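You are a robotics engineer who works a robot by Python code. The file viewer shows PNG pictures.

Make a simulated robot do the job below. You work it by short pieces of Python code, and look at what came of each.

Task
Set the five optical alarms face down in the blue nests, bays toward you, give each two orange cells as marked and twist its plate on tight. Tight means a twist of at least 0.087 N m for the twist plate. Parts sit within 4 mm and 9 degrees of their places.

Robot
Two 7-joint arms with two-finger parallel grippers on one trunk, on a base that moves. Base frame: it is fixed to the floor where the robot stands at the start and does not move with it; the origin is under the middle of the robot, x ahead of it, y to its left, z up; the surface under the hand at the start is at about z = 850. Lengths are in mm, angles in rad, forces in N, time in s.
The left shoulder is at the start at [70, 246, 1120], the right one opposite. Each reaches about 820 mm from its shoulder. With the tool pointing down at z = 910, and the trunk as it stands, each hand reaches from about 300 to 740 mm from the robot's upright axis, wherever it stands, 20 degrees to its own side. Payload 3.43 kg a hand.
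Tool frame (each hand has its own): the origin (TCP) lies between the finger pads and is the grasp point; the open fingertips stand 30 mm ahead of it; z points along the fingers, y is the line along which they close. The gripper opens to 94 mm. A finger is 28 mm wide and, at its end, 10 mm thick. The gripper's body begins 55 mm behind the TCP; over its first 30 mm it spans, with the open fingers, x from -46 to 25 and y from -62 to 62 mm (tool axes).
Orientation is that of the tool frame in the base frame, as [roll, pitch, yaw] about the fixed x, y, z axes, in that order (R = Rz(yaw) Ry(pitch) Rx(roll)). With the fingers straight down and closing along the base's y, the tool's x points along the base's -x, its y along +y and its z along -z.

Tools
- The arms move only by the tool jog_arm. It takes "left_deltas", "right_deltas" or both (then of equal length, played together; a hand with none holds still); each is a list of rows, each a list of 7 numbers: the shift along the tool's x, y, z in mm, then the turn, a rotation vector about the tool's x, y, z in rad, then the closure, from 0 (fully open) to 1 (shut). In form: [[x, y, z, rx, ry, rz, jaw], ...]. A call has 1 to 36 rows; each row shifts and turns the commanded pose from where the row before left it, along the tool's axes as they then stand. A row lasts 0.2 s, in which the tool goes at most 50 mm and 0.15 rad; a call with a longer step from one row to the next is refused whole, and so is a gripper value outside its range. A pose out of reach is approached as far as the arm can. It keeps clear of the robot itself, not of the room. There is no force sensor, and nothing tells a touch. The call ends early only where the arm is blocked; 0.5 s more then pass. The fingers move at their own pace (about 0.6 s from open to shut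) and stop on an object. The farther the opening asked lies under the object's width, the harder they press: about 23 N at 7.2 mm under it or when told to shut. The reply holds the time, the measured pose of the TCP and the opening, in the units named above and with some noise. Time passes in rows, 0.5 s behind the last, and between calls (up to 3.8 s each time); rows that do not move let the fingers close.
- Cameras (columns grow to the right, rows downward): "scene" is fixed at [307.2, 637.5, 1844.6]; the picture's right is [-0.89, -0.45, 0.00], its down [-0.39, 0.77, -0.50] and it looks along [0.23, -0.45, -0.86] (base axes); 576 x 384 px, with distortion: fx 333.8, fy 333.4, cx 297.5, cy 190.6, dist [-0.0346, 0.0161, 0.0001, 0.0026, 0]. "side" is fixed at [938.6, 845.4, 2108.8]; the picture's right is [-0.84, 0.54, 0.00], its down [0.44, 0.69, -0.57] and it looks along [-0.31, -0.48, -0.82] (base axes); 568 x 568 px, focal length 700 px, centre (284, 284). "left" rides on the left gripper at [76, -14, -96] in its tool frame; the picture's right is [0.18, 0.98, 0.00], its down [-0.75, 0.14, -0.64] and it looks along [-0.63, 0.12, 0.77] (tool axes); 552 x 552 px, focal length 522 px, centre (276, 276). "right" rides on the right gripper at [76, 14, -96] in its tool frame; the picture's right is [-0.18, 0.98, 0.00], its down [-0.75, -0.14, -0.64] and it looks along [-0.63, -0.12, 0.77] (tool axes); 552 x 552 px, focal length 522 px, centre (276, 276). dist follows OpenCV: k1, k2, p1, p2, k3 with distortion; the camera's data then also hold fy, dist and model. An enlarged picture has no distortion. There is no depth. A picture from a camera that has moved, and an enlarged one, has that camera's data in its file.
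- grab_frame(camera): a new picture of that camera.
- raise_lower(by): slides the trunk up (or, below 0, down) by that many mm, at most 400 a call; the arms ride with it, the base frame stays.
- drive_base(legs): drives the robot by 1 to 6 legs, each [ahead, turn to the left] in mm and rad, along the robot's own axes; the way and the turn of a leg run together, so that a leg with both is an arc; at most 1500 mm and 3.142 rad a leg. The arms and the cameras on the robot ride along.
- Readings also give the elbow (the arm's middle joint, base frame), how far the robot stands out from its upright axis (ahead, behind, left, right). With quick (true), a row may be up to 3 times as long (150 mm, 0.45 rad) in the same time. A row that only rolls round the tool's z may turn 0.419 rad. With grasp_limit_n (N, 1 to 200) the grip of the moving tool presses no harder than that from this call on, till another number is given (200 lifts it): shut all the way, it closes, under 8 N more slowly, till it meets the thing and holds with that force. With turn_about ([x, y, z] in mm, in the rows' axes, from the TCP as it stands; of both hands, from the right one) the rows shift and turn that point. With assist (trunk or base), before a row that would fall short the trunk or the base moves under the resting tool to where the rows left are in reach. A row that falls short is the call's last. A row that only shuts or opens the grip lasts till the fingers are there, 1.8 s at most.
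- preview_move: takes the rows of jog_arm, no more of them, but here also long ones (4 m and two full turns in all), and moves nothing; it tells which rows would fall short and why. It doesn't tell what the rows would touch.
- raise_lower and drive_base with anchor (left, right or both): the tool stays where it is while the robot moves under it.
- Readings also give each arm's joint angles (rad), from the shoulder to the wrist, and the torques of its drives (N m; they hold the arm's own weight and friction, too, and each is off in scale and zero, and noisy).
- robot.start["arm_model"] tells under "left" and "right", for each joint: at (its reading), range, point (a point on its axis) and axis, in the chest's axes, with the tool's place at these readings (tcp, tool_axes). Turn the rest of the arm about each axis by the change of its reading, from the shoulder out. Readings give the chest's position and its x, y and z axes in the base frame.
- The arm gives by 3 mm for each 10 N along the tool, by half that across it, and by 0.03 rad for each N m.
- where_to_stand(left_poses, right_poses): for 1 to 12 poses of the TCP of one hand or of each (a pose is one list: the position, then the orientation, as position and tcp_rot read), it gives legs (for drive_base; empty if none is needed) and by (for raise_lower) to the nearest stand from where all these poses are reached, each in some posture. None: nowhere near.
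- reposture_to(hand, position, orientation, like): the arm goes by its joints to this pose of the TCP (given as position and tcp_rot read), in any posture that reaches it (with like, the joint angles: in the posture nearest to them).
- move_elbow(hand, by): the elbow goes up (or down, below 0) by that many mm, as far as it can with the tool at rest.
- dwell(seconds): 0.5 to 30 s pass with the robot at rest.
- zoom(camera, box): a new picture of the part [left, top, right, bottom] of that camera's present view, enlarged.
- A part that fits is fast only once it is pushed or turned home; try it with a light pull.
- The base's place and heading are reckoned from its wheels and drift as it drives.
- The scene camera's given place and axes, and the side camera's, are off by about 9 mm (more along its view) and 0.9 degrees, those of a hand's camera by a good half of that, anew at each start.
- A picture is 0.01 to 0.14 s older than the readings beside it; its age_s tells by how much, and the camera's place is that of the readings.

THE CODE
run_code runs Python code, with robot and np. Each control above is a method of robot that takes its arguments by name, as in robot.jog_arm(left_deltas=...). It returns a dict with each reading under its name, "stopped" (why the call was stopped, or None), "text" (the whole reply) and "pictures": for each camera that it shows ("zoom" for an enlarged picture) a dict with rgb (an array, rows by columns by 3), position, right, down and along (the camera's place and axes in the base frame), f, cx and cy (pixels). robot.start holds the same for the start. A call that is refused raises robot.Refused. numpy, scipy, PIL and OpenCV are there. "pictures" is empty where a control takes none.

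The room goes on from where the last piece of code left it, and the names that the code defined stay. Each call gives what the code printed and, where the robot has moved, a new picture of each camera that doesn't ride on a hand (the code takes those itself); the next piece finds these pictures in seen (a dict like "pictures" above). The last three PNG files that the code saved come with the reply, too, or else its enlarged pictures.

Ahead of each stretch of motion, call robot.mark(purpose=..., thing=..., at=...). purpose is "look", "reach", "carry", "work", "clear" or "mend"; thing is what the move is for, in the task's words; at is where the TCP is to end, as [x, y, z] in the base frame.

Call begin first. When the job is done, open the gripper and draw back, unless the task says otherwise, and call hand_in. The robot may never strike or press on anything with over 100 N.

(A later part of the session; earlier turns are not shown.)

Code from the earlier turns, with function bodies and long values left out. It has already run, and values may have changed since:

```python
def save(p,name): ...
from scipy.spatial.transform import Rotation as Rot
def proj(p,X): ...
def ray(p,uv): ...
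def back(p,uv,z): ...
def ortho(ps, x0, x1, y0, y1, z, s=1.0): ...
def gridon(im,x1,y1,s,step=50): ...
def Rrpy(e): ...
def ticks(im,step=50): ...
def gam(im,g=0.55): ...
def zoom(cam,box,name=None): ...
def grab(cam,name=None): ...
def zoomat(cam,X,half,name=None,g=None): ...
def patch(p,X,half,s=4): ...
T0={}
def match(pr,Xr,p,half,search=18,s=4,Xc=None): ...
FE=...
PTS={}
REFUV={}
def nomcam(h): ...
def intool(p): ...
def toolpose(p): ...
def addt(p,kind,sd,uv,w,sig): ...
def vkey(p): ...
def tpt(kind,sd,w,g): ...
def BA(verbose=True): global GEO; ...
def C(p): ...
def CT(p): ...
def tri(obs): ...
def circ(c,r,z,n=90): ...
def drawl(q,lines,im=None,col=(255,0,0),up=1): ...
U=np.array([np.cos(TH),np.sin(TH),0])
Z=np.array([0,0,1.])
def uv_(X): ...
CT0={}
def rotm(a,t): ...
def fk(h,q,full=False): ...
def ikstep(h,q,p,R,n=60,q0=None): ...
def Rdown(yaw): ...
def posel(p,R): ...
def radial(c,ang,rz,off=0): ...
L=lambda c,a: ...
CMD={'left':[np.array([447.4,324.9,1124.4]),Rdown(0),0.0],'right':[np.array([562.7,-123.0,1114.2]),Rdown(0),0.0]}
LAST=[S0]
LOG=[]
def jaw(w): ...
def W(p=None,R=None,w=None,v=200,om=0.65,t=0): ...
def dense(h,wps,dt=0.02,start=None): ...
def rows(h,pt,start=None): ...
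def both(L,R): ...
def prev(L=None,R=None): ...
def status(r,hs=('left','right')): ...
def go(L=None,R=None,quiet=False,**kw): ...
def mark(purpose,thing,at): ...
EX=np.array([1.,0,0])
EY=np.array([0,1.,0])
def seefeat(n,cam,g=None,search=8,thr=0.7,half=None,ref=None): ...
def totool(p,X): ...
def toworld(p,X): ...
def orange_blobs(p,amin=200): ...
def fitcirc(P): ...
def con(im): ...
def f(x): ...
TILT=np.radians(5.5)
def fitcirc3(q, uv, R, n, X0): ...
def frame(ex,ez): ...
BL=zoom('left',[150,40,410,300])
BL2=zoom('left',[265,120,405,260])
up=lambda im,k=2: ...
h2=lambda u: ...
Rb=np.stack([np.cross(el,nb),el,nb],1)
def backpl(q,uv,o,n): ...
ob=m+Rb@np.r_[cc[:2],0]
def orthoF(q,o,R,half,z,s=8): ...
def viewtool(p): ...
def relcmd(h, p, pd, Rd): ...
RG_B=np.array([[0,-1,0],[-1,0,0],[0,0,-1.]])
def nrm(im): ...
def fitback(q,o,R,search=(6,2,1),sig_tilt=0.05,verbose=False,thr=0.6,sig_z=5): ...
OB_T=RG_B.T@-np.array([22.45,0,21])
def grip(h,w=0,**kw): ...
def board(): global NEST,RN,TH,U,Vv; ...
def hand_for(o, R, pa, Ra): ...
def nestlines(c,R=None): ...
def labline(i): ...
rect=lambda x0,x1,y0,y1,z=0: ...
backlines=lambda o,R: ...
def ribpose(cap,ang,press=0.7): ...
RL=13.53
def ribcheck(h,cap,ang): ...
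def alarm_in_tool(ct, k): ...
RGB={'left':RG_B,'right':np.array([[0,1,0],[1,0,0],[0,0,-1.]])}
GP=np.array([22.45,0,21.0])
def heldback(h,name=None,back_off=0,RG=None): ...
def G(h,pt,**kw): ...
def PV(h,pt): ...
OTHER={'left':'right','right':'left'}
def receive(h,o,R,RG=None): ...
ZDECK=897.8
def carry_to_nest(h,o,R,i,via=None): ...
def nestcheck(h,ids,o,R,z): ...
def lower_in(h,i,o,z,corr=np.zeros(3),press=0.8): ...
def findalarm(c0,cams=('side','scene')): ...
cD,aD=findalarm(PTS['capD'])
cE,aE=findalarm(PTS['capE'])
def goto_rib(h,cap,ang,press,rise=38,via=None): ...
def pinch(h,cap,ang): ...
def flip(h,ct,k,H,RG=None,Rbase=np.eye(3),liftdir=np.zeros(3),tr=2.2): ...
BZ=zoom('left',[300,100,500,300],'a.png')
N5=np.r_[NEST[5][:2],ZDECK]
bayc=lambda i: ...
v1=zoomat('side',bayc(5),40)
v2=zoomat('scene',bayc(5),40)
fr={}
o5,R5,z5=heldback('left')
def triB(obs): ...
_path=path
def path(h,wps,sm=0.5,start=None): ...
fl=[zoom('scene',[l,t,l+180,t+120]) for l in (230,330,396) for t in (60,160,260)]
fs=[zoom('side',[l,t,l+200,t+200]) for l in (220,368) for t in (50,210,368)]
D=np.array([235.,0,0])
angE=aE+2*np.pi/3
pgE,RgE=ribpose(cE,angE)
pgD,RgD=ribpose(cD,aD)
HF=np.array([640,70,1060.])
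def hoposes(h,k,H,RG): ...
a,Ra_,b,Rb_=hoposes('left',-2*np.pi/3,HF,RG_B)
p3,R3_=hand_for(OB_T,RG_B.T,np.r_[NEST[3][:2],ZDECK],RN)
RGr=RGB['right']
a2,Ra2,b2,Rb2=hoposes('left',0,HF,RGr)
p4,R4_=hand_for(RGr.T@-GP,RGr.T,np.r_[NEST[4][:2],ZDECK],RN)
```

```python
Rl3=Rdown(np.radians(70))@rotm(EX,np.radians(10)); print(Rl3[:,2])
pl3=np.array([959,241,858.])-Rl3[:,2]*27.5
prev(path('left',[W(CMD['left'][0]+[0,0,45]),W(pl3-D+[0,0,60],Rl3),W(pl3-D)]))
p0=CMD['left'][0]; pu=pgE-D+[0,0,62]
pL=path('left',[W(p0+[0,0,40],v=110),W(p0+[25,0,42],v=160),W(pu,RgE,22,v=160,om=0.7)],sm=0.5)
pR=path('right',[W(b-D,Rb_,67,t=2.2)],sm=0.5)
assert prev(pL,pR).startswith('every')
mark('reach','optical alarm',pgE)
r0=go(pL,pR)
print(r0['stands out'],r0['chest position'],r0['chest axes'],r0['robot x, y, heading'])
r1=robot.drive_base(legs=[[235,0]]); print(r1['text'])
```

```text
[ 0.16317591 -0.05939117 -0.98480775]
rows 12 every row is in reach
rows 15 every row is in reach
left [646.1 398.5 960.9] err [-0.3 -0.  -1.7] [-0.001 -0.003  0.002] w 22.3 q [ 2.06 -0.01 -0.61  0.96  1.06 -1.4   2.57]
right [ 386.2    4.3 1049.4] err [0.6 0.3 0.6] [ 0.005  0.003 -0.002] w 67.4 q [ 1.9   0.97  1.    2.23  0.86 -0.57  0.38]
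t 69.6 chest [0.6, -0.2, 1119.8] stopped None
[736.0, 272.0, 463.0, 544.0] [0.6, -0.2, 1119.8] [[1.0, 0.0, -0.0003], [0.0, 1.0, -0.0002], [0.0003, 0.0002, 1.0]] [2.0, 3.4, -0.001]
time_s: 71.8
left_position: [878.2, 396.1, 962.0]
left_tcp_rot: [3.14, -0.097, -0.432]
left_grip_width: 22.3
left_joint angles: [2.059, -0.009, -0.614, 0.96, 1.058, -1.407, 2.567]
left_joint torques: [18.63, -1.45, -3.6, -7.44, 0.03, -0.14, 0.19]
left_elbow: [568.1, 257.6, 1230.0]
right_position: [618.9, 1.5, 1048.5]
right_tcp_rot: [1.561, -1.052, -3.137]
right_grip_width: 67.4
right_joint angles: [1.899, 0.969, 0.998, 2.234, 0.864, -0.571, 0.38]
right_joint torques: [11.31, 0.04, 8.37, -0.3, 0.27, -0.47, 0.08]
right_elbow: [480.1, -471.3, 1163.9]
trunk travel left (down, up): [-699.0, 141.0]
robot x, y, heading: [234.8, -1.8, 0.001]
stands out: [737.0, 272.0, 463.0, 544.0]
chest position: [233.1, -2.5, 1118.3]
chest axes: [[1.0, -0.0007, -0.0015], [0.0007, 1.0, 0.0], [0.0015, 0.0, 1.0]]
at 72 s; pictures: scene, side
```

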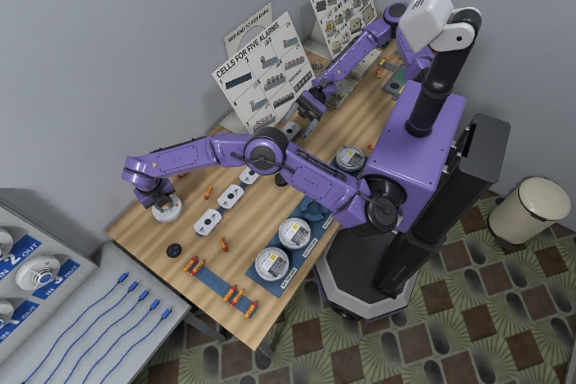

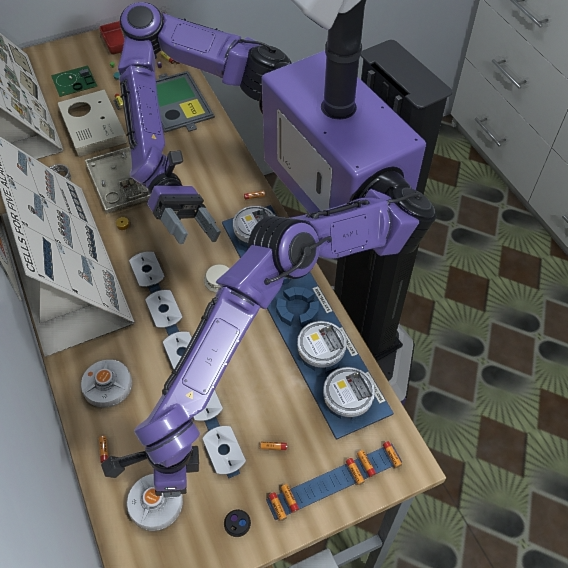

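```python
def after_drive(r0,r1):
    c0=np.array(r0['chest position']); c1=np.array(r1['chest position']); c0[2]=c1[2]=0
    th=np.arctan2(r1['chest axes'][0][1],r1['chest axes'][0][0])-np.arctan2(r0['chest axes'][0][1],r0['chest axes'][0][0])
    Rz=rotm(Z,th)
    for h in CMD: CMD[h][0]=odo(c1)+Rz@(CMD[h][0]-odo(c0)); CMD[h][1]=Rz@CMD[h][1]
    LAST[0]=r1
ODO=[0.0,np.zeros(3)]
def odo(X): return rotm(Z,ODO[0])@np.asarray(X,float)+ODO[1]
def pose(r,h): return odo(r[h+'_position']),rotm(Z,ODO[0])@Rrpy(r[h+'_tcp_rot'])
def fixpic(p,cam):
    p=dict(p); p['cam']=cam
    if cam in('left','right'):
        Rz=rotm(Z,ODO[0]); p['position']=odo(p['position'])
        for k in('right','down','along'): p[k]=Rz@p[k]
    return p
def zoom(cam,box,name=None):
    p=fixpic(robot.zoom(camera=cam,box=[float(b) for b in box])['pictures']['zoom'],cam)
    if name: save(p,name)
    return p
def grab(cam,name=None):
    p=fixpic(robot.grab_frame(camera=cam)['pictures'][cam],cam)
    if name: save(p,name)
    return p
after_drive(r0,r1); status(r1)
gl=grab('left','a.png'); gr=grab('right','b.png')
```

```text
left [878.2 396.1 962. ] err [-1.   0.3 -0.6] [-0.002 -0.     0.   ] w 22.3 q [ 2.06 -0.01 -0.61  0.96  1.06 -1.41  2.57]
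right [ 618.9    1.5 1048.5] err [ 0.8  0.1 -0.3] [ 0.005  0.005 -0.003] w 67.4 q [ 1.9   0.97  1.    2.23  0.86 -0.57  0.38]
t 71.8 chest [233.1, -2.5, 1118.3] stopped None
at 72 s; pictures: a.png, b.png
```

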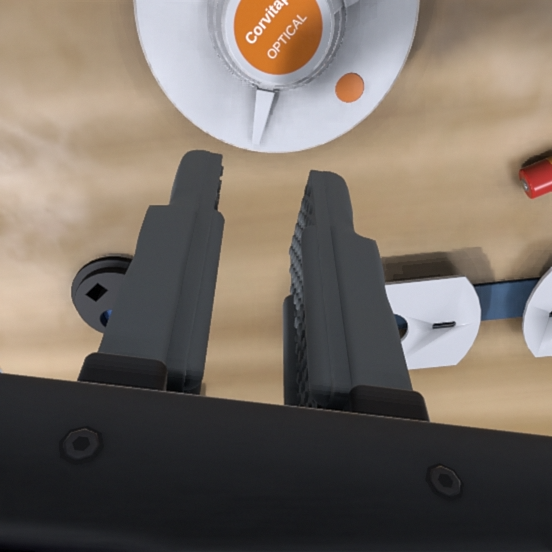

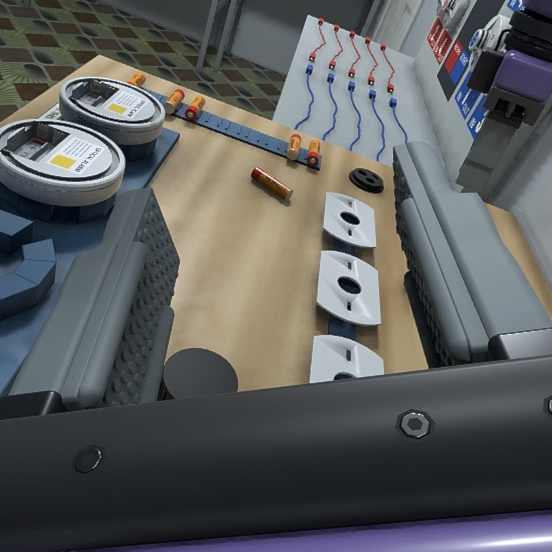

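```python
def offs(n,cam,g=None,search=10,half=None):
    k,rc,_,hf,_=FE[n]; half=half or hf; pr=T0[k,rc]; X=back(C(pr),REFUV[n],PTS[n][2])
    z=zoomat(cam,PTS[n],half+search+6,g=g); Y,v=match(pr,X,z,half,search); print(n,cam,np.round(Y-X,1),round(v,2)); return Y-X
offs('dotE','left',gl); offs('pl1','right',gr); offs('pl2','right',gr)
z=zoom('left',[190,0,440,250]); b=orange_blobs(z); b0=b[0][b[0][:,1]>3]
print(fitcirc(back(C(z),b0,889.6)),fitcirc3(C(z),b0,RL,Z,cE),cE,fitcirc(back(C(z),b[1],871.9)),PTS['dotE'])
for i in (1,2):
    zs_=zoomat('side',np.r_[NEST[i][:2],ZDECK],55); o,R=fitback(C(zs_),np.r_[NEST[i][:2],ZDECK],RN,sig_tilt=0.001,sig_z=0.2,verbose=True)
    zr=zoomat('right',o,60,g=gr); o_,R_=fitback(C(zr),o,R,sig_tilt=0.001,sig_z=0.2,verbose=True,thr=0.5); print(i,o,o_-o)
```

```text
dotE left [ 0.5 -0.6  0. ] 0.89
pl1 right [-3.8 -1.2  0. ] 0.92
pl2 right [-3.4 -1.3  0. ] 0.92
(array([919.7998492 , 380.60748224,  13.51087415]), np.float64(0.046327146640793515)) (array([919.77123643, 380.61055566, 889.39226191]), np.float64(0.04500682174499282)) [919.47424891 381.01751508 889.6       ] (array([891.45988582, 360.61373479,   4.91017201]), np.float64(0.12546445016928498)) [890.91528888 361.30132408 871.95408049]
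fitback n 17 res 0.024 shift [-0.15  0.16  0.02] [ 0.   -0.01 -0.27]
fitback n 16 res 0.032 shift [-3.88 -1.95  0.2 ] [0.07 0.03 0.21]
1 [510.08261396 396.77184971 897.81638483] [-4.10689153 -1.40768252  0.20001894]
fitback n 16 res 0.026 shift [ 0.3  -1.63  0.01] [-0.01 -0.02 -0.23]
fitback n 17 res 0.021 shift [-3.37 -2.    0.11] [-0.01  0.01  0.23]
2 [495.40980873 281.0367251  897.80625628] [-3.61191898 -1.53314848  0.1079328 ]
at 72 s; pictures: 432_zoom.png, 434_zoom.png, 435_zoom.png
```

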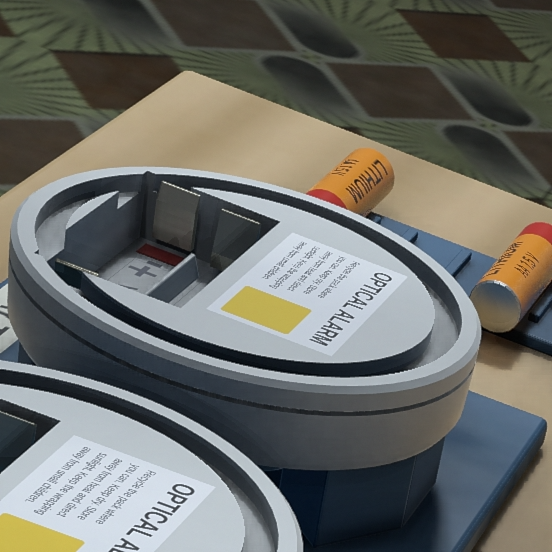

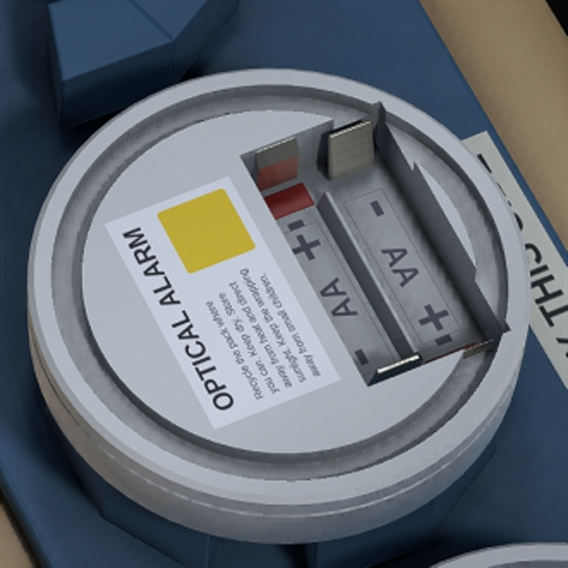

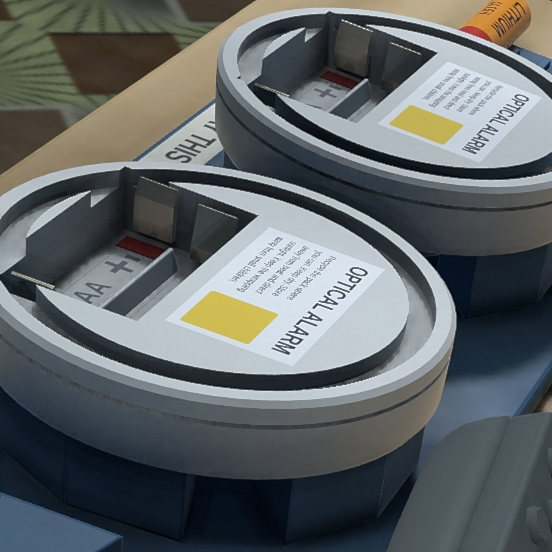

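```python
cEv=np.array([919.8,380.6,889.6]); pg,Rg=ribpose(cEv,angE,0.9)
pc,Rc=relcmd('left',z,pg,Rg); pc=0.6*pc+0.4*(pg+[0.7,0,0.8]); print(pc,pg)
r=go(path('left',[W(pc-Rg[:,2]*22,v=110),W(pc-Rg[:,2]*10,v=80),W(pc,v=45)],sm=0.35))
z,ct=ribcheck('left',cE,angE); grab('left','a.png')
```

```text
[881.03226063 397.11829217 901.50121929] [881.76775788 398.1241373  900.36188595]
left [878.  398.4 900.6] err [-3.   1.3 -0.9] [ 0.    -0.001 -0.002] w 22.3 q [ 1.95  0.01 -0.59  0.94  1.05 -1.29  2.51]
t 73.3 chest [232.4, -2.8, 1119.1] stopped None
cap in tool [40.8  0.6 15.4] (ideal 37.1,0,15.6); by height [40.7  0.6 15.7] world [918.5 381.7 889.9]
at 73 s; pictures: scene, side, a.png
```

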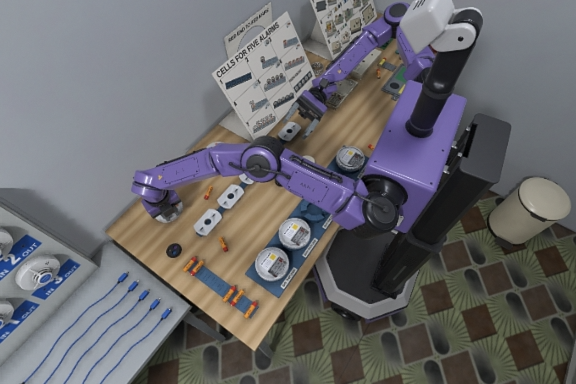

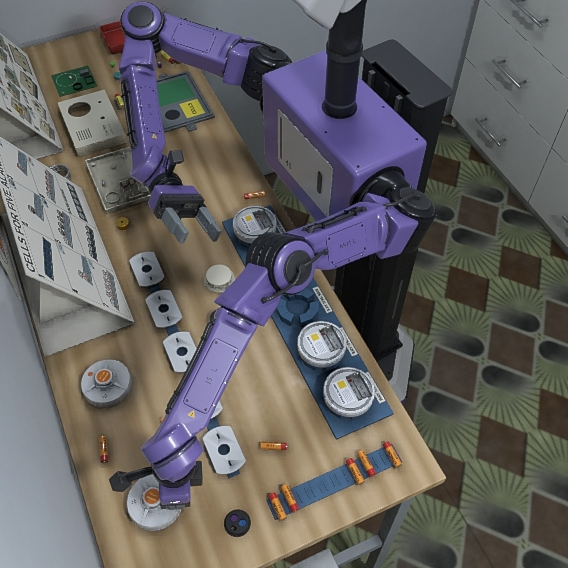

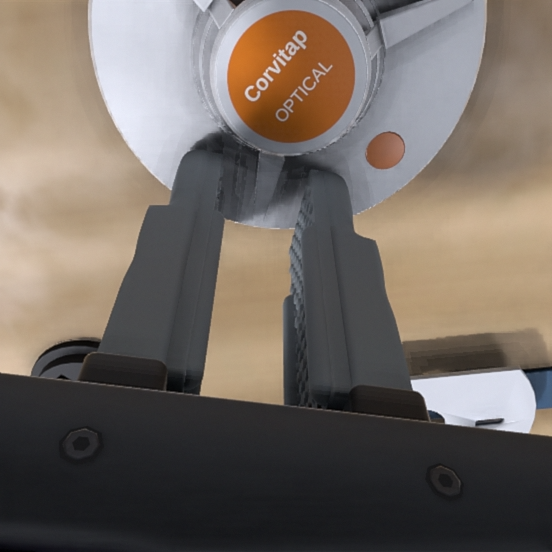

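```python
ct=pinch('left',cE,angE)
o,R,z=flip('left',ct,-2*np.pi/3,HF,RG=RG_B,liftdir=np.array([-20,-15,0])); print(o)
```

```text
left [878.1 398.3 900.7] err [-2.9  1.2 -0.8] [ 0.    -0.001 -0.002] w 4.5 q [ 1.95  0.01 -0.59  0.93  1.05 -1.29  2.51]
t 73.8 chest [232.4, -2.9, 1119.1] stopped None
cap in tool [42.2  0.  15.6] (ideal 37.1,0,15.6); by height [42.1  0.  15.9] world [920.  381.6 889.9]
rows 22 every row is in reach
left [ 636.2  120.8 1015.4] err [-3.8  0.3 -1.1] [-0.004 -0.     0.002] w 4.5 q [ 2.41  0.65  0.08  2.1   1.52 -1.53  0.87]
right [ 620.1    3.7 1048.6] err [-0.5 -0.3 -0.2] [ 0.005  0.005 -0.004] w 67.4 q [ 1.89  0.96  1.    2.22  0.87 -0.57  0.38]
t 78.7 chest [231.3, -1.9, 1120.7] stopped None
fitback n 17 res 0.016 shift [ 3.81  0.06 -0.77] [-0.08 -0.23  0.4 ]
[-6.08141780e-02  1.86364768e+01  6.67666354e+01]
at 79 s; pictures: scene, side, a.png
```

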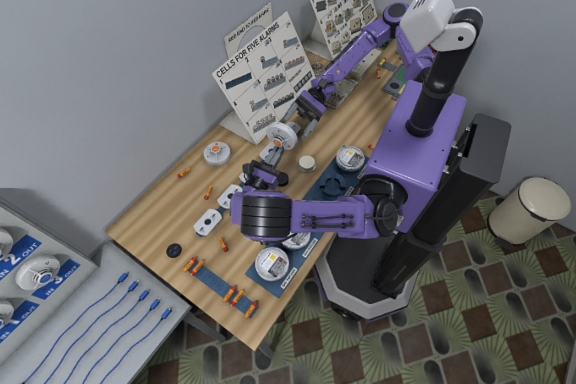

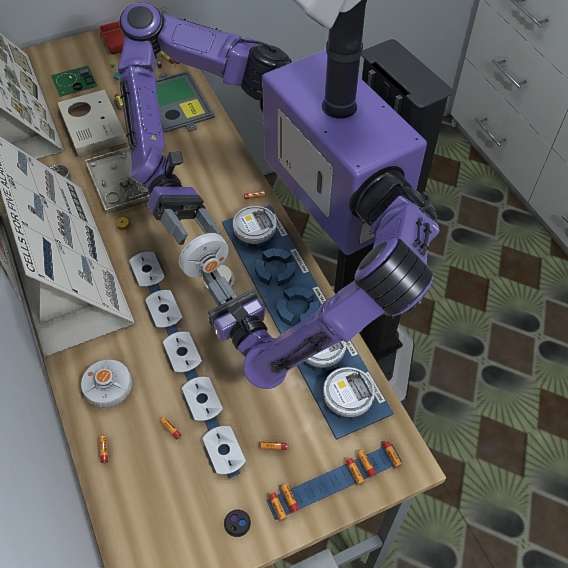

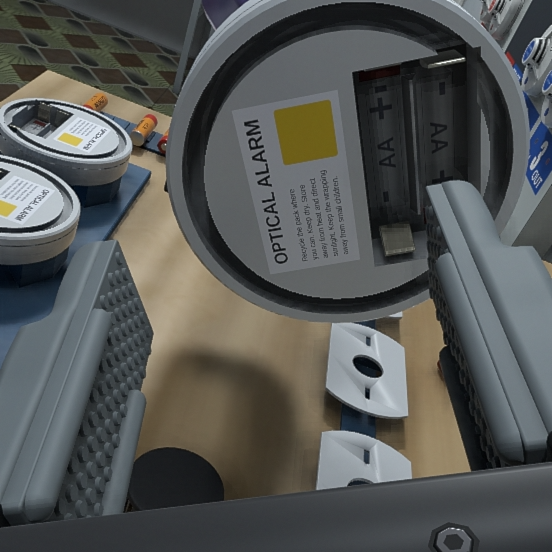

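```python
o2,R2,z=receive('right',o,R,RG=RG_B); print(o2)
e=np.mean([np.array(l['left_position'])-c['left'][0] for c,l in LOG[-4:]],0); print('left bias',e)
CMD['left'][0]=CMD['left'][0]+e*[1,1,0.5]
def carry_to_nest(h,o,R,i,other=None):
    pn,Rn=hand_for(o,R,np.r_[NEST[i][:2],ZDECK],RN); p0,R0,_=CMD[h]
    d={h:path(h,[W(p0-20*R0[:,2],v=130),W(pn+[0,0,80],Rn,v=180,om=0.7),W(pn+[0,0,27],v=120)],sm=0.6),OTHER[h]:other}
    assert prev(d['left'],d['right']).startswith('every'); mark('carry','optical alarm',pn); go(d['left'],d['right']); return pn,Rn
pgD,RgD=ribpose(cD,aD,0.9)
pL=path('left',[W(CMD['left'][0]+[20,25,0],v=130),W(pgD-RgD[:,2]*75,RgD,v=170,om=0.7),W(pgD-RgD[:,2]*45,v=110)],sm=0.6)
pn,Rn=carry_to_nest('right',o2,R2,4,pL)
o3,R3,z=heldback('right',RG=RG_B); print(o3,'alarm now',toworld(z,o3),NEST[4])
zz=nestcheck('right',[4,3],o3,R3,z)
zz=zoom('right',[110,0,552,442]); save(drawl(C(zz),sum([nestlines(NEST[i])+labline(i) for i in (4,3)],[]),up(gam(zz['rgb'],0.7)),up=2),'a.png')
```

```text
rows 5 every row is in reach
right [ 617.5   48.6 1047.4] err [-0.3 -0.8  0.5] [0.006 0.006 0.002] w 67.4 q [ 1.76  0.83  1.14  2.18  0.96 -0.45  0.22]
t 80.0 chest [231.3, -1.9, 1120.7] stopped None
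fitback n 17 res 0.01 shift [-0.09 -0.01 -0.1 ] [0.09 0.05 0.03]
grip point error [0.07 0.04 0.12]
right [ 617.7   48.7 1047.1] err [-0.1 -0.7  0.2] [ 0.008  0.005 -0.005] w 52.9 q [ 1.76  0.83  1.14  2.18  0.96 -0.45  0.22]
t 80.9 chest [231.2, -2.0, 1120.7] stopped None
left [ 638.5  170.1 1009.8] err [-1.5 -0.2 -1.9] [-0.001  0.001  0.007] w 21.5 q [ 2.46  0.72 -0.04  2.05  1.45 -1.64  0.97]
t 82.8 chest [231.5, -2.0, 1118.6] stopped None
fitback n 14 res 0.008 shift [ 0.78 -0.06 -0.11] [-0.05  0.19  0.2 ]
[ 0.06377104 21.67470552 21.10691278]
left bias [-3.18140161  0.222826   -1.33745002]
rows 26 every row is in reach
left [871.  155.1 945.2] err [-0.1 -0.5  0. ] [-0.001 -0.006  0.   ] w 21.5 q [ 2.19 -0.24 -0.13  1.1   0.71 -1.23  2.46]
right [486.3  53.2 946. ] err [-0.7  1.2  0. ] [0.006 0.007 0.002] w 52.9 q [ 2.66 -0.11  1.08  2.14 -0.33 -0.87  0.26]
t 88.3 chest [231.9, -1.5, 1118.6] stopped None
fitback n 15 res 0.014 shift [ 0.77 -0.03 -0.2 ] [-0.03 -0.01  0.13]
[ 0.02838537 21.68343606 21.19581426] alarm now [464.24959123  55.48032637 926.2292467 ] [465.55067059  54.87946325 876.28893862]
at 88 s; pictures: scene, side, side.png, scene.png, a.png
```

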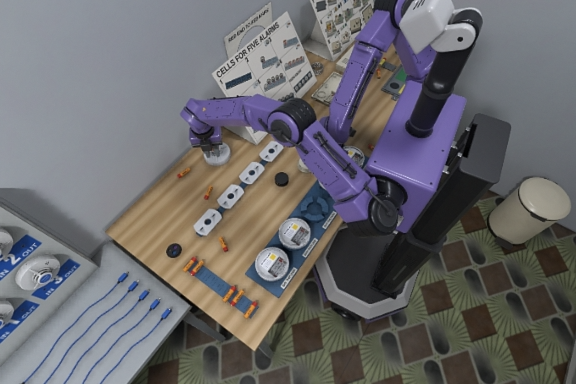

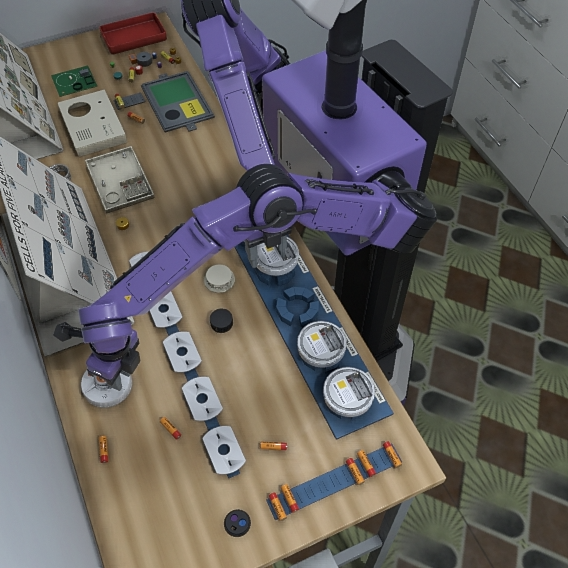

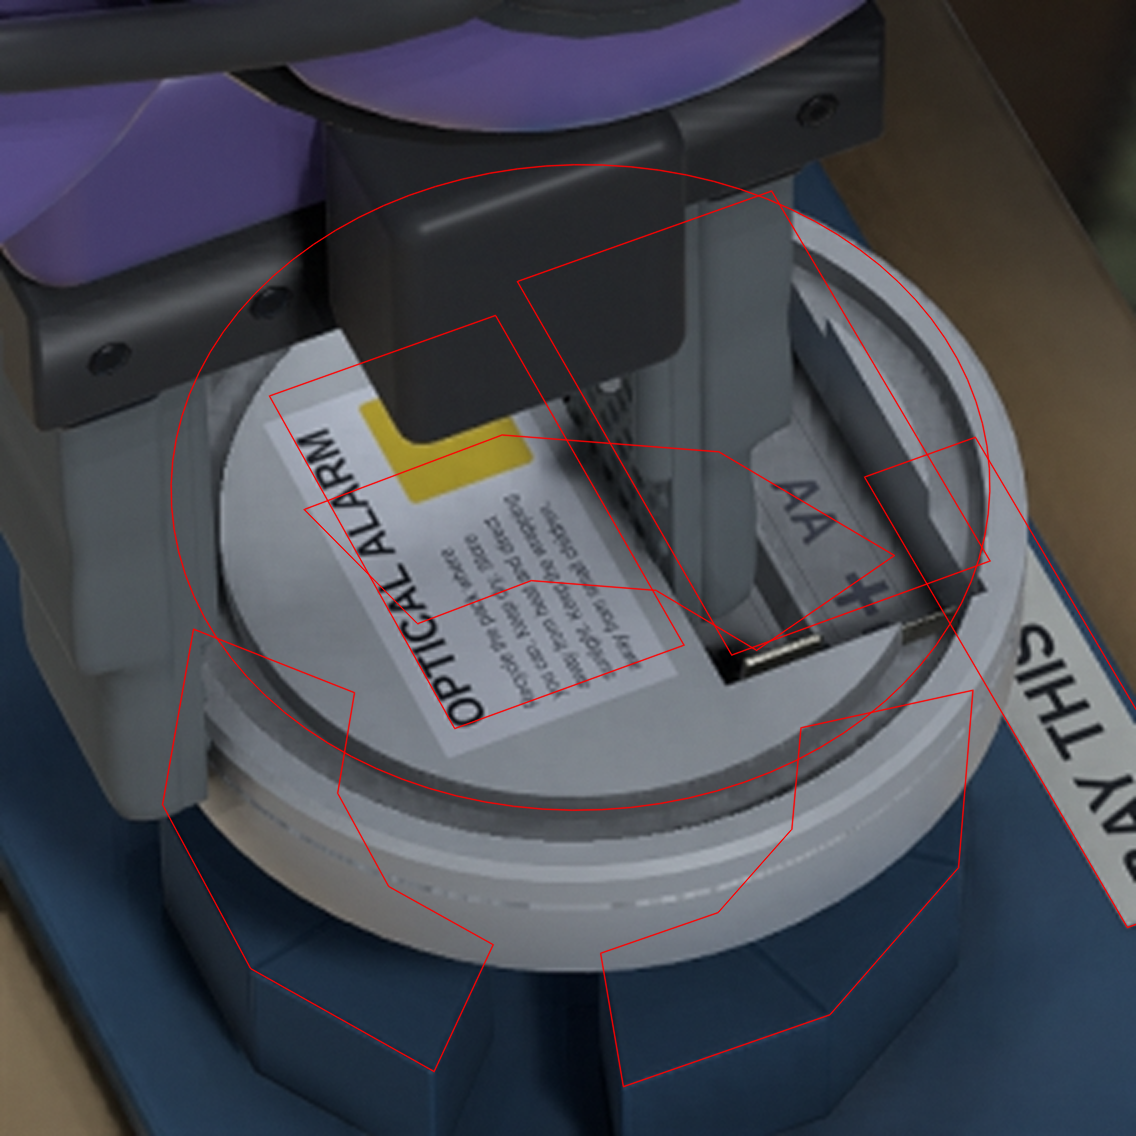

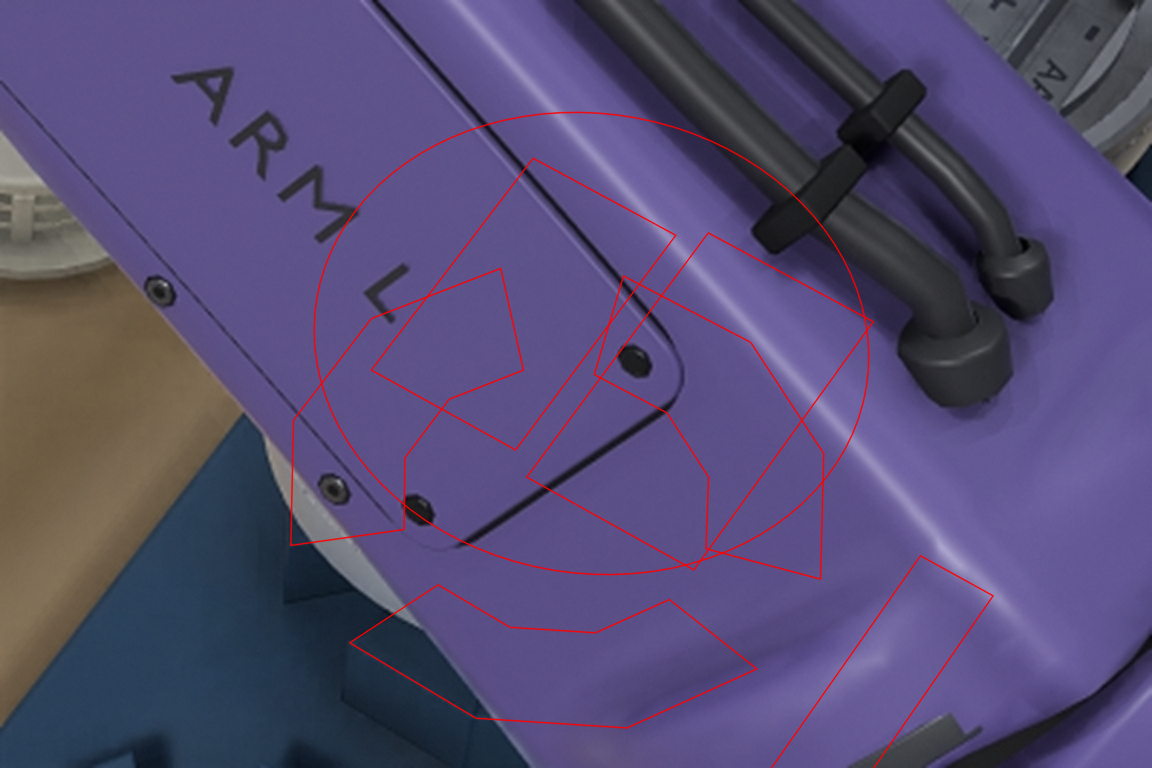

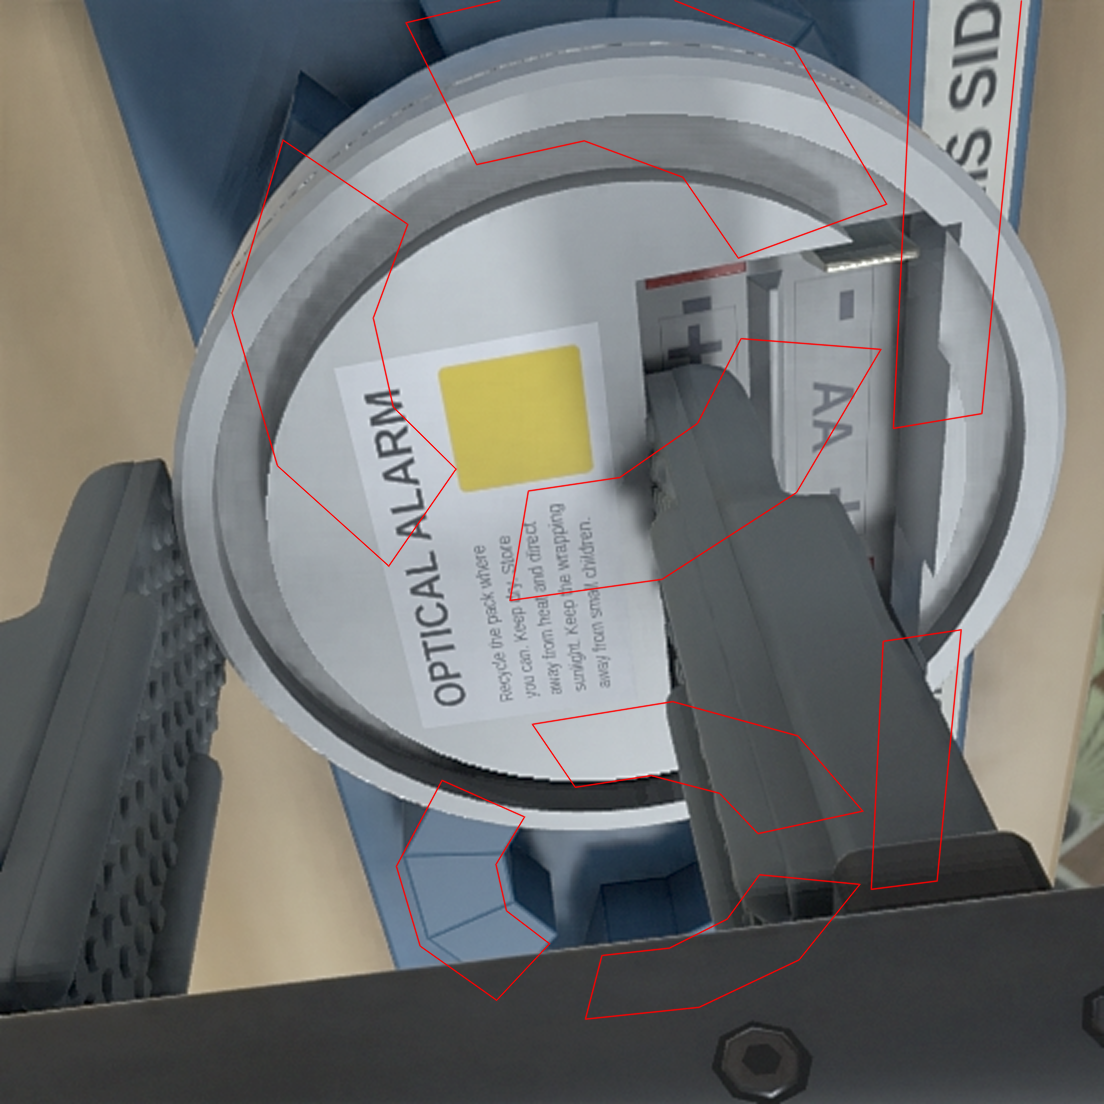

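```python
def sidefit(oa,Ra,cam='side'):
    s=zoomat(cam,oa,55); return fitback(C(s),oa,Ra,sig_tilt=0.001,sig_z=0.2,verbose=True)
oa=toworld(z,o3); Ra=viewtool(z)[1]@R3
os_,Rs_=sidefit(oa,Ra); print('side says',os_,os_-oa,np.degrees(Rot.from_matrix(RN.T@Rs_).as_rotvec()))
q=C(zz); nv=np.vstack(nestlines(NEST[3])); uvn=proj(q,nv)*2
for real,drawn in (((406,856),(397,866)),((512,853),(497,864)),((429,937),(421,946)),((513,900),(506,911)),((556,934),(549,944))):
    X=nv[np.argmin(np.linalg.norm(uvn-drawn,axis=1))]; print(np.round(X-back(q,np.array(real)/2,X[2]),1))
zl=zoom('left',[190,0,440,250]); b=orange_blobs(zl); b0=b[0][b[0][:,1]>3]
cDv=np.r_[fitcirc(back(C(zl),b0,889.6))[0][:2],889.6]; print('D',cD-cDv,fitcirc3(C(zl),b0,RL,Z,cD))
```

```text
fitback n 12 res 0.016 shift [ 2.23  3.24 -0.  ] [-0.   -0.01  0.1 ]
side says [466.87603968  58.40570105 926.23395567] [2.62644846 2.92537467 0.00470897] [0.26329598 0.17477878 0.12219349]
[2.7 2.2 0. ]
[3.9 2.2 0. ]
[2.6 2.2 0. ]
[2.2 2.8 0. ]
[2.  2.6 0. ]
D [0.03440501 1.9991591  0.        ] (array([896.98911595, 115.43747298, 889.47686902]), np.float64(0.027441914996041206))
at 88 s; pictures: 463_zoom.png, 464_zoom.png
```

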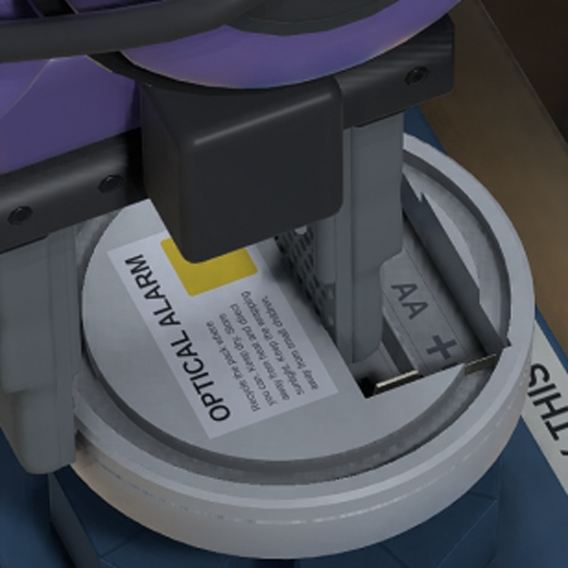

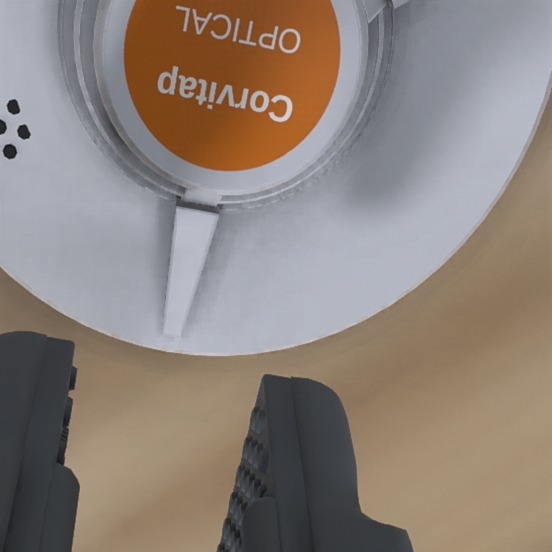

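```python
def lower_in(h,i,o,z,corr=np.zeros(3),press=0.8,RG=None):
    oa=toworld(z,o)+corr; pt=CMD[h][0]+np.r_[NEST[i][:2],ZDECK-press]-oa
    G(h,path(h,[W(pt+[0,0,17],v=60),W(pt,v=35)],sm=0.3))
    o4,R4,z4_=heldback(h,RG=RG); a=toworld(z4_,o4)+corr; print('seated',np.round(a-np.r_[NEST[i][:2],ZDECK],1),'slip',np.round(o4-o,2))
    assert a[2]<ZDECK+2.2 and np.linalg.norm(o4-o)<0.5
    mark('clear','optical alarm',pt+[0,0,40]); grip(h,66)
    o5,R5,z5=heldback(h,RG=RG); print('after',np.round(o5-o4,2),np.round(toworld(z5,o5)+corr,1),np.round(np.degrees(Rot.from_matrix(RN.T@viewtool(z5)[1]@R5).as_rotvec()),2))
lower_in('right',4,o3,z,corr=np.array([2.6,2.6,0]),press=1.0,RG=RG_B)
print(sidefit(np.r_[NEST[4][:2],ZDECK],RN)[0],NEST[4])
```

```text
right [485.   50.5 919. ] err [-0.7  1.7  2.5] [0.004 0.005 0.003] w 52.9 q [ 2.64 -0.17  1.04  2.15 -0.39 -0.77  0.25]
t 89.6 chest [230.8, -2.1, 1118.7] stopped None
fitback n 15 res 0.016 shift [ 0.77 -0.02 -0.17] [-0.16  0.06  0.14]
seated [-0.6  0.8 -0.2] slip [-0.01 -0.   -0.03]
right [485.2  50.6 917.1] err [-0.5  1.8  0.6] [0.001 0.007 0.003] w 66.4 q [ 2.64 -0.18  1.04  2.15 -0.39 -0.76  0.25]
t 90.1 chest [231.3, -2.1, 1118.5] stopped None
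fitback n 17 res 0.012 shift [ 0.51 -0.07  1.17] [-0.08 -0.04  0.15]
after [ 0.05  0.26 -1.34] [464.8  55.4 898.1] [ 0.04 -0.01  0.1 ]
fitback n 12 res 0.033 shift [-1.03  0.04 -0.03] [ 0.03 -0.01  0.09]
[464.5349354   55.05009848 897.76601119] [465.55067059  54.87946325 876.28893862]
at 90 s; pictures: scene, side, 466_zoom.png, 468_zoom.png, 470_zoom.png
```

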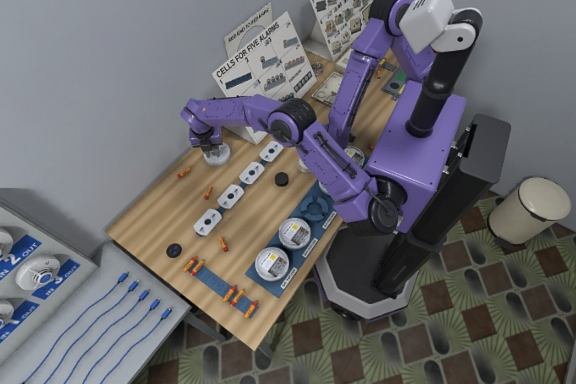

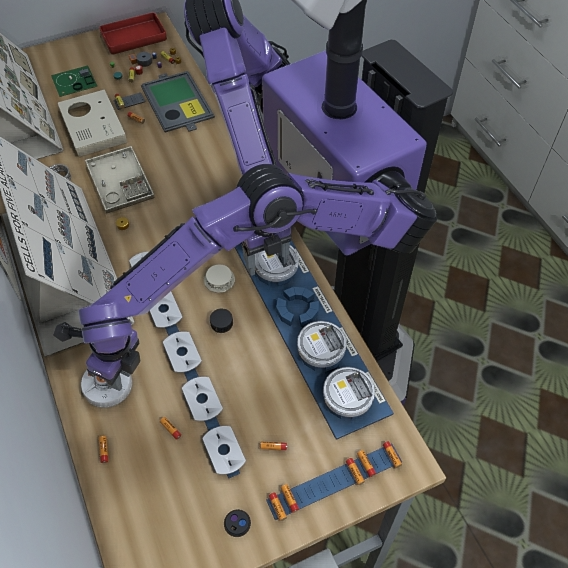

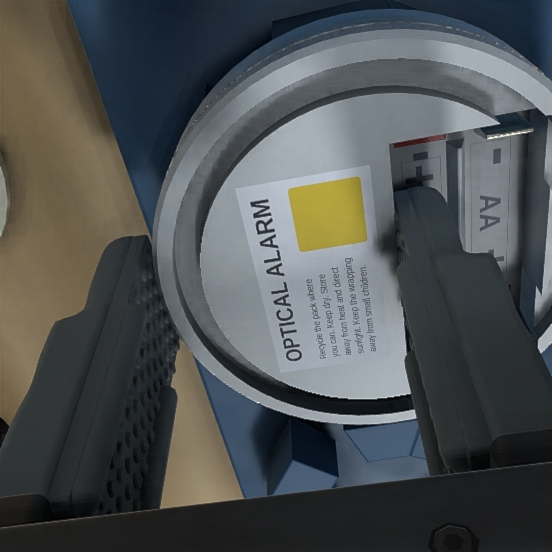

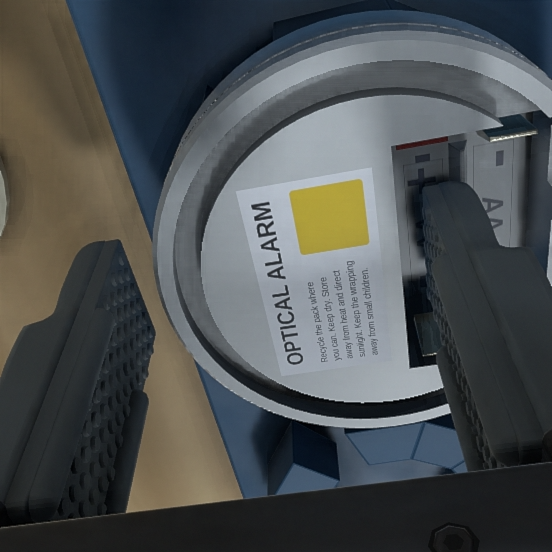

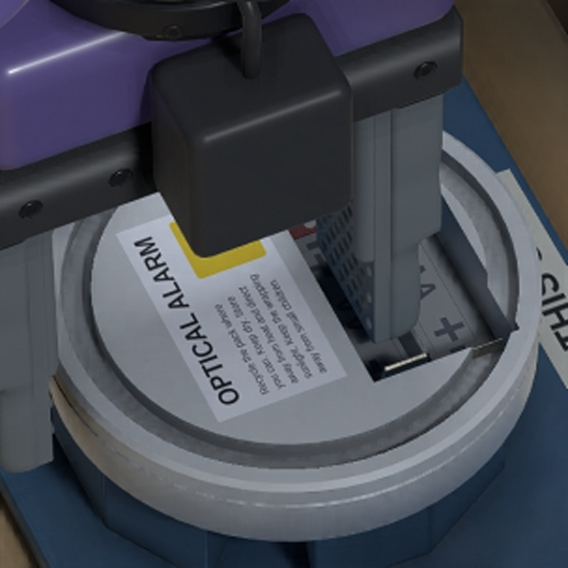

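```python
pg,Rg=ribpose(cDv,aD,1.0); pc,Rc=relcmd('left',zl,pg,Rg); print(pc,pg,CMD['left'][0]+RgD[:,2]*45)
pc=0.7*pc+0.3*(CMD['left'][0]+RgD[:,2]*45+[-1,-1,0])
mark('reach','optical alarm',pc)
r=go(path('left',[W(pc-Rg[:,2]*12,v=90),W(pc,v=45)],sm=0.35),path('right',[W(CMD['right'][0]+[0,0,50],v=90)],sm=0.35))
z,ct=ribcheck('left',cD,aD); grab('left','a.png')
dt=np.array([1.5,1.3,0]); ODO[1]=ODO[1]+dt
for h in CMD: CMD[h][0]=CMD[h][0]+dt
```

```text
[871.3385522  150.56273439 900.21046643] [873.47430058 150.06572194 900.26188595] [873.50870559 152.06488104 900.36188595]
left [872.5 151.1 900.2] err [ 0.8  0.4 -0.1] [-0.001 -0.006  0.   ] w 21.4 q [ 2.1  -0.26 -0.14  1.08  0.7  -1.15  2.43]
right [485.7  48.9 968. ] err [0.  0.1 1.5] [0.002 0.005 0.003] w 66.4 q [ 2.68 -0.05  1.1   2.15 -0.3  -0.94  0.27]
t 91.6 chest [230.9, -2.2, 1119.0] stopped None
cap in tool [40.8  1.4 15.5] (ideal 37.1,0,15.6); by height [40.8  1.4 15.4] world [896.8 116.1 889.6]
at 92 s; pictures: scene, side, a.png
```

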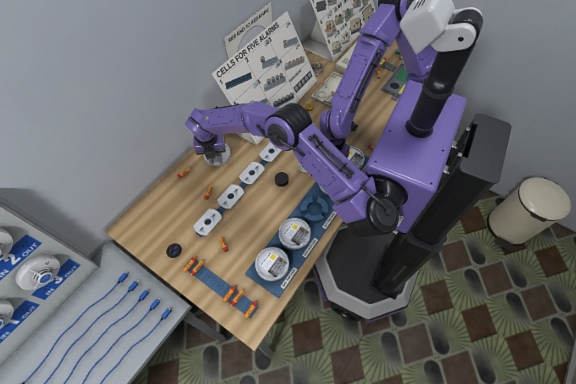

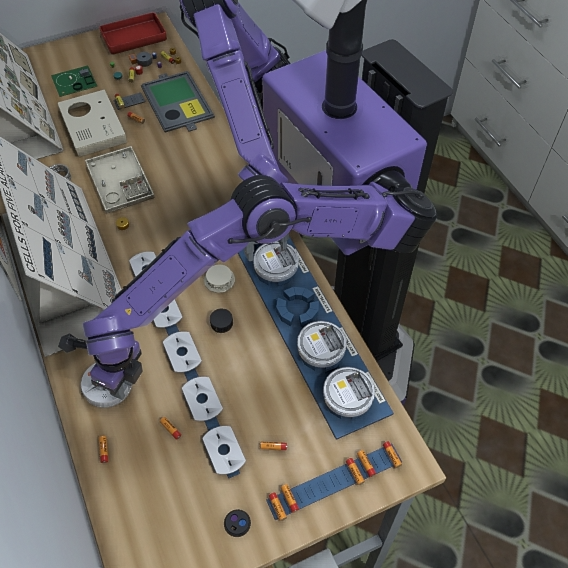

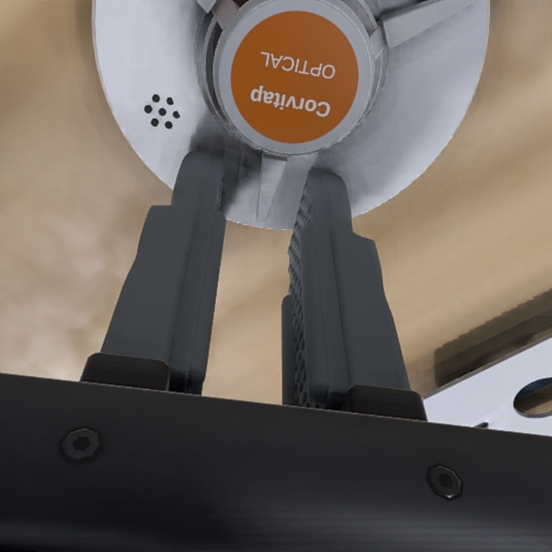

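```python
from scipy.spatial import cKDTree
def boxpts(x,y,z,st=10):
    return np.stack(np.meshgrid(*[np.linspace(a,b,max(2,int((b-a)/st)+1)) for a,b in (x,y,z)]),-1).reshape(-1,3)
def handcloud(h,w):
    s=-1 if h=='left' else 1
    return np.vstack([boxpts((-14,14),(w/2,w/2+15),(-55,30),7),boxpts((-14,14),(-w/2-15,-w/2),(-55,30),7),boxpts((-46,25),(-62,62),(-110,-55)),boxpts((-55,55),(-55,55),(-240,-110),15),boxpts((55,110),(14*s-22,14*s+22),(-135,-80))])
ALC=np.vstack([circ([0,0],r,z,40) for r in(50,35,20) for z in(0,-20)]+[circ([0,0],18,-39,12)])
def clearance(L,R,held={}):
    d,n=both(L or [CMD['left']],R or [CMD['right']]); out=[]
    for i in range(n):
        cl={}
        for h in d:
            p,Rm,j=d[h][i]; c=handcloud(h,94*(1-j))
            if h in held: c=np.vstack([c,ALC@held[h][1].T+held[h][0]])
            cl[h]=c@Rm.T+p
        out.append(cKDTree(cl['left']).query(cl['right'])[0].min())
    return np.round(out).astype(int)
ct=pinch('left',cD,aD)
oT,RT=alarm_in_tool(ct,0); RgH=rotm(EX,-np.pi/2)@Rdown(np.pi/2)@rotm(EY,TILT); pgH=HF-RgH@oT; RbH=RgH@RT; p0=CMD['left'][0]
pL=path('left',[W(p0+[0,0,22],v=70),W(p0+[-25,10,70],v=150),W(pgH,RgH,v=170,om=0.6)],sm=0.6); pR=path('right',[W(HF+RbH@(GP+[0,0,45]),RbH@RGr,67)],sm=0.6)
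cl=clearance(pL,pR,{'left':(oT,RT)}); print(cl); assert cl.min()>25
assert prev(pL,pR).startswith('every'); mark('carry','optical alarm',pgH); r=go(pL,pR)
o,R,z=heldback('right','a.png',45); print(o)
```

```text
left [873.9 152.2 900.3] err [0.7 0.2 0. ] [-0.002 -0.007 -0.001] w 4.6 q [ 2.1  -0.25 -0.14  1.08  0.7  -1.15  2.43]
t 92.1 chest [230.7, -2.3, 1119.0] stopped None
cap in tool [41.8 -0.1 15.8] (ideal 37.1,0,15.6); by height [41.8 -0.1 15.8] world [900.  117.2 889.6]
[246 240 230 217 203 189 176 165 156 137 119 103  89  66  45  27  28  32
  34  36  36]
rows 21 every row is in reach
left [ 641.2  122.2 1015.6] err [ 1.3  1.5 -1.3] [ 0.    -0.003 -0.001] w 4.6 q [ 2.24  1.09  0.43  2.1   0.96 -1.15  1.04]
right [ 639.7    2.9 1082.6] err [-0.3 -1.1  0.1] [ 0.004  0.004 -0.002] w 67.1 q [ 1.71  1.01  1.31  2.18  0.47 -0.51 -0.26]
t 96.7 chest [231.2, -2.2, 1118.5] stopped None
fitback n 17 res 0.018 shift [-1.54 -1.19 -1.8 ] [ 0.19 -0.65  0.25]
[ -1.18888096 -23.99434424  67.79806345]
at 97 s; pictures: scene, side, a.png
```

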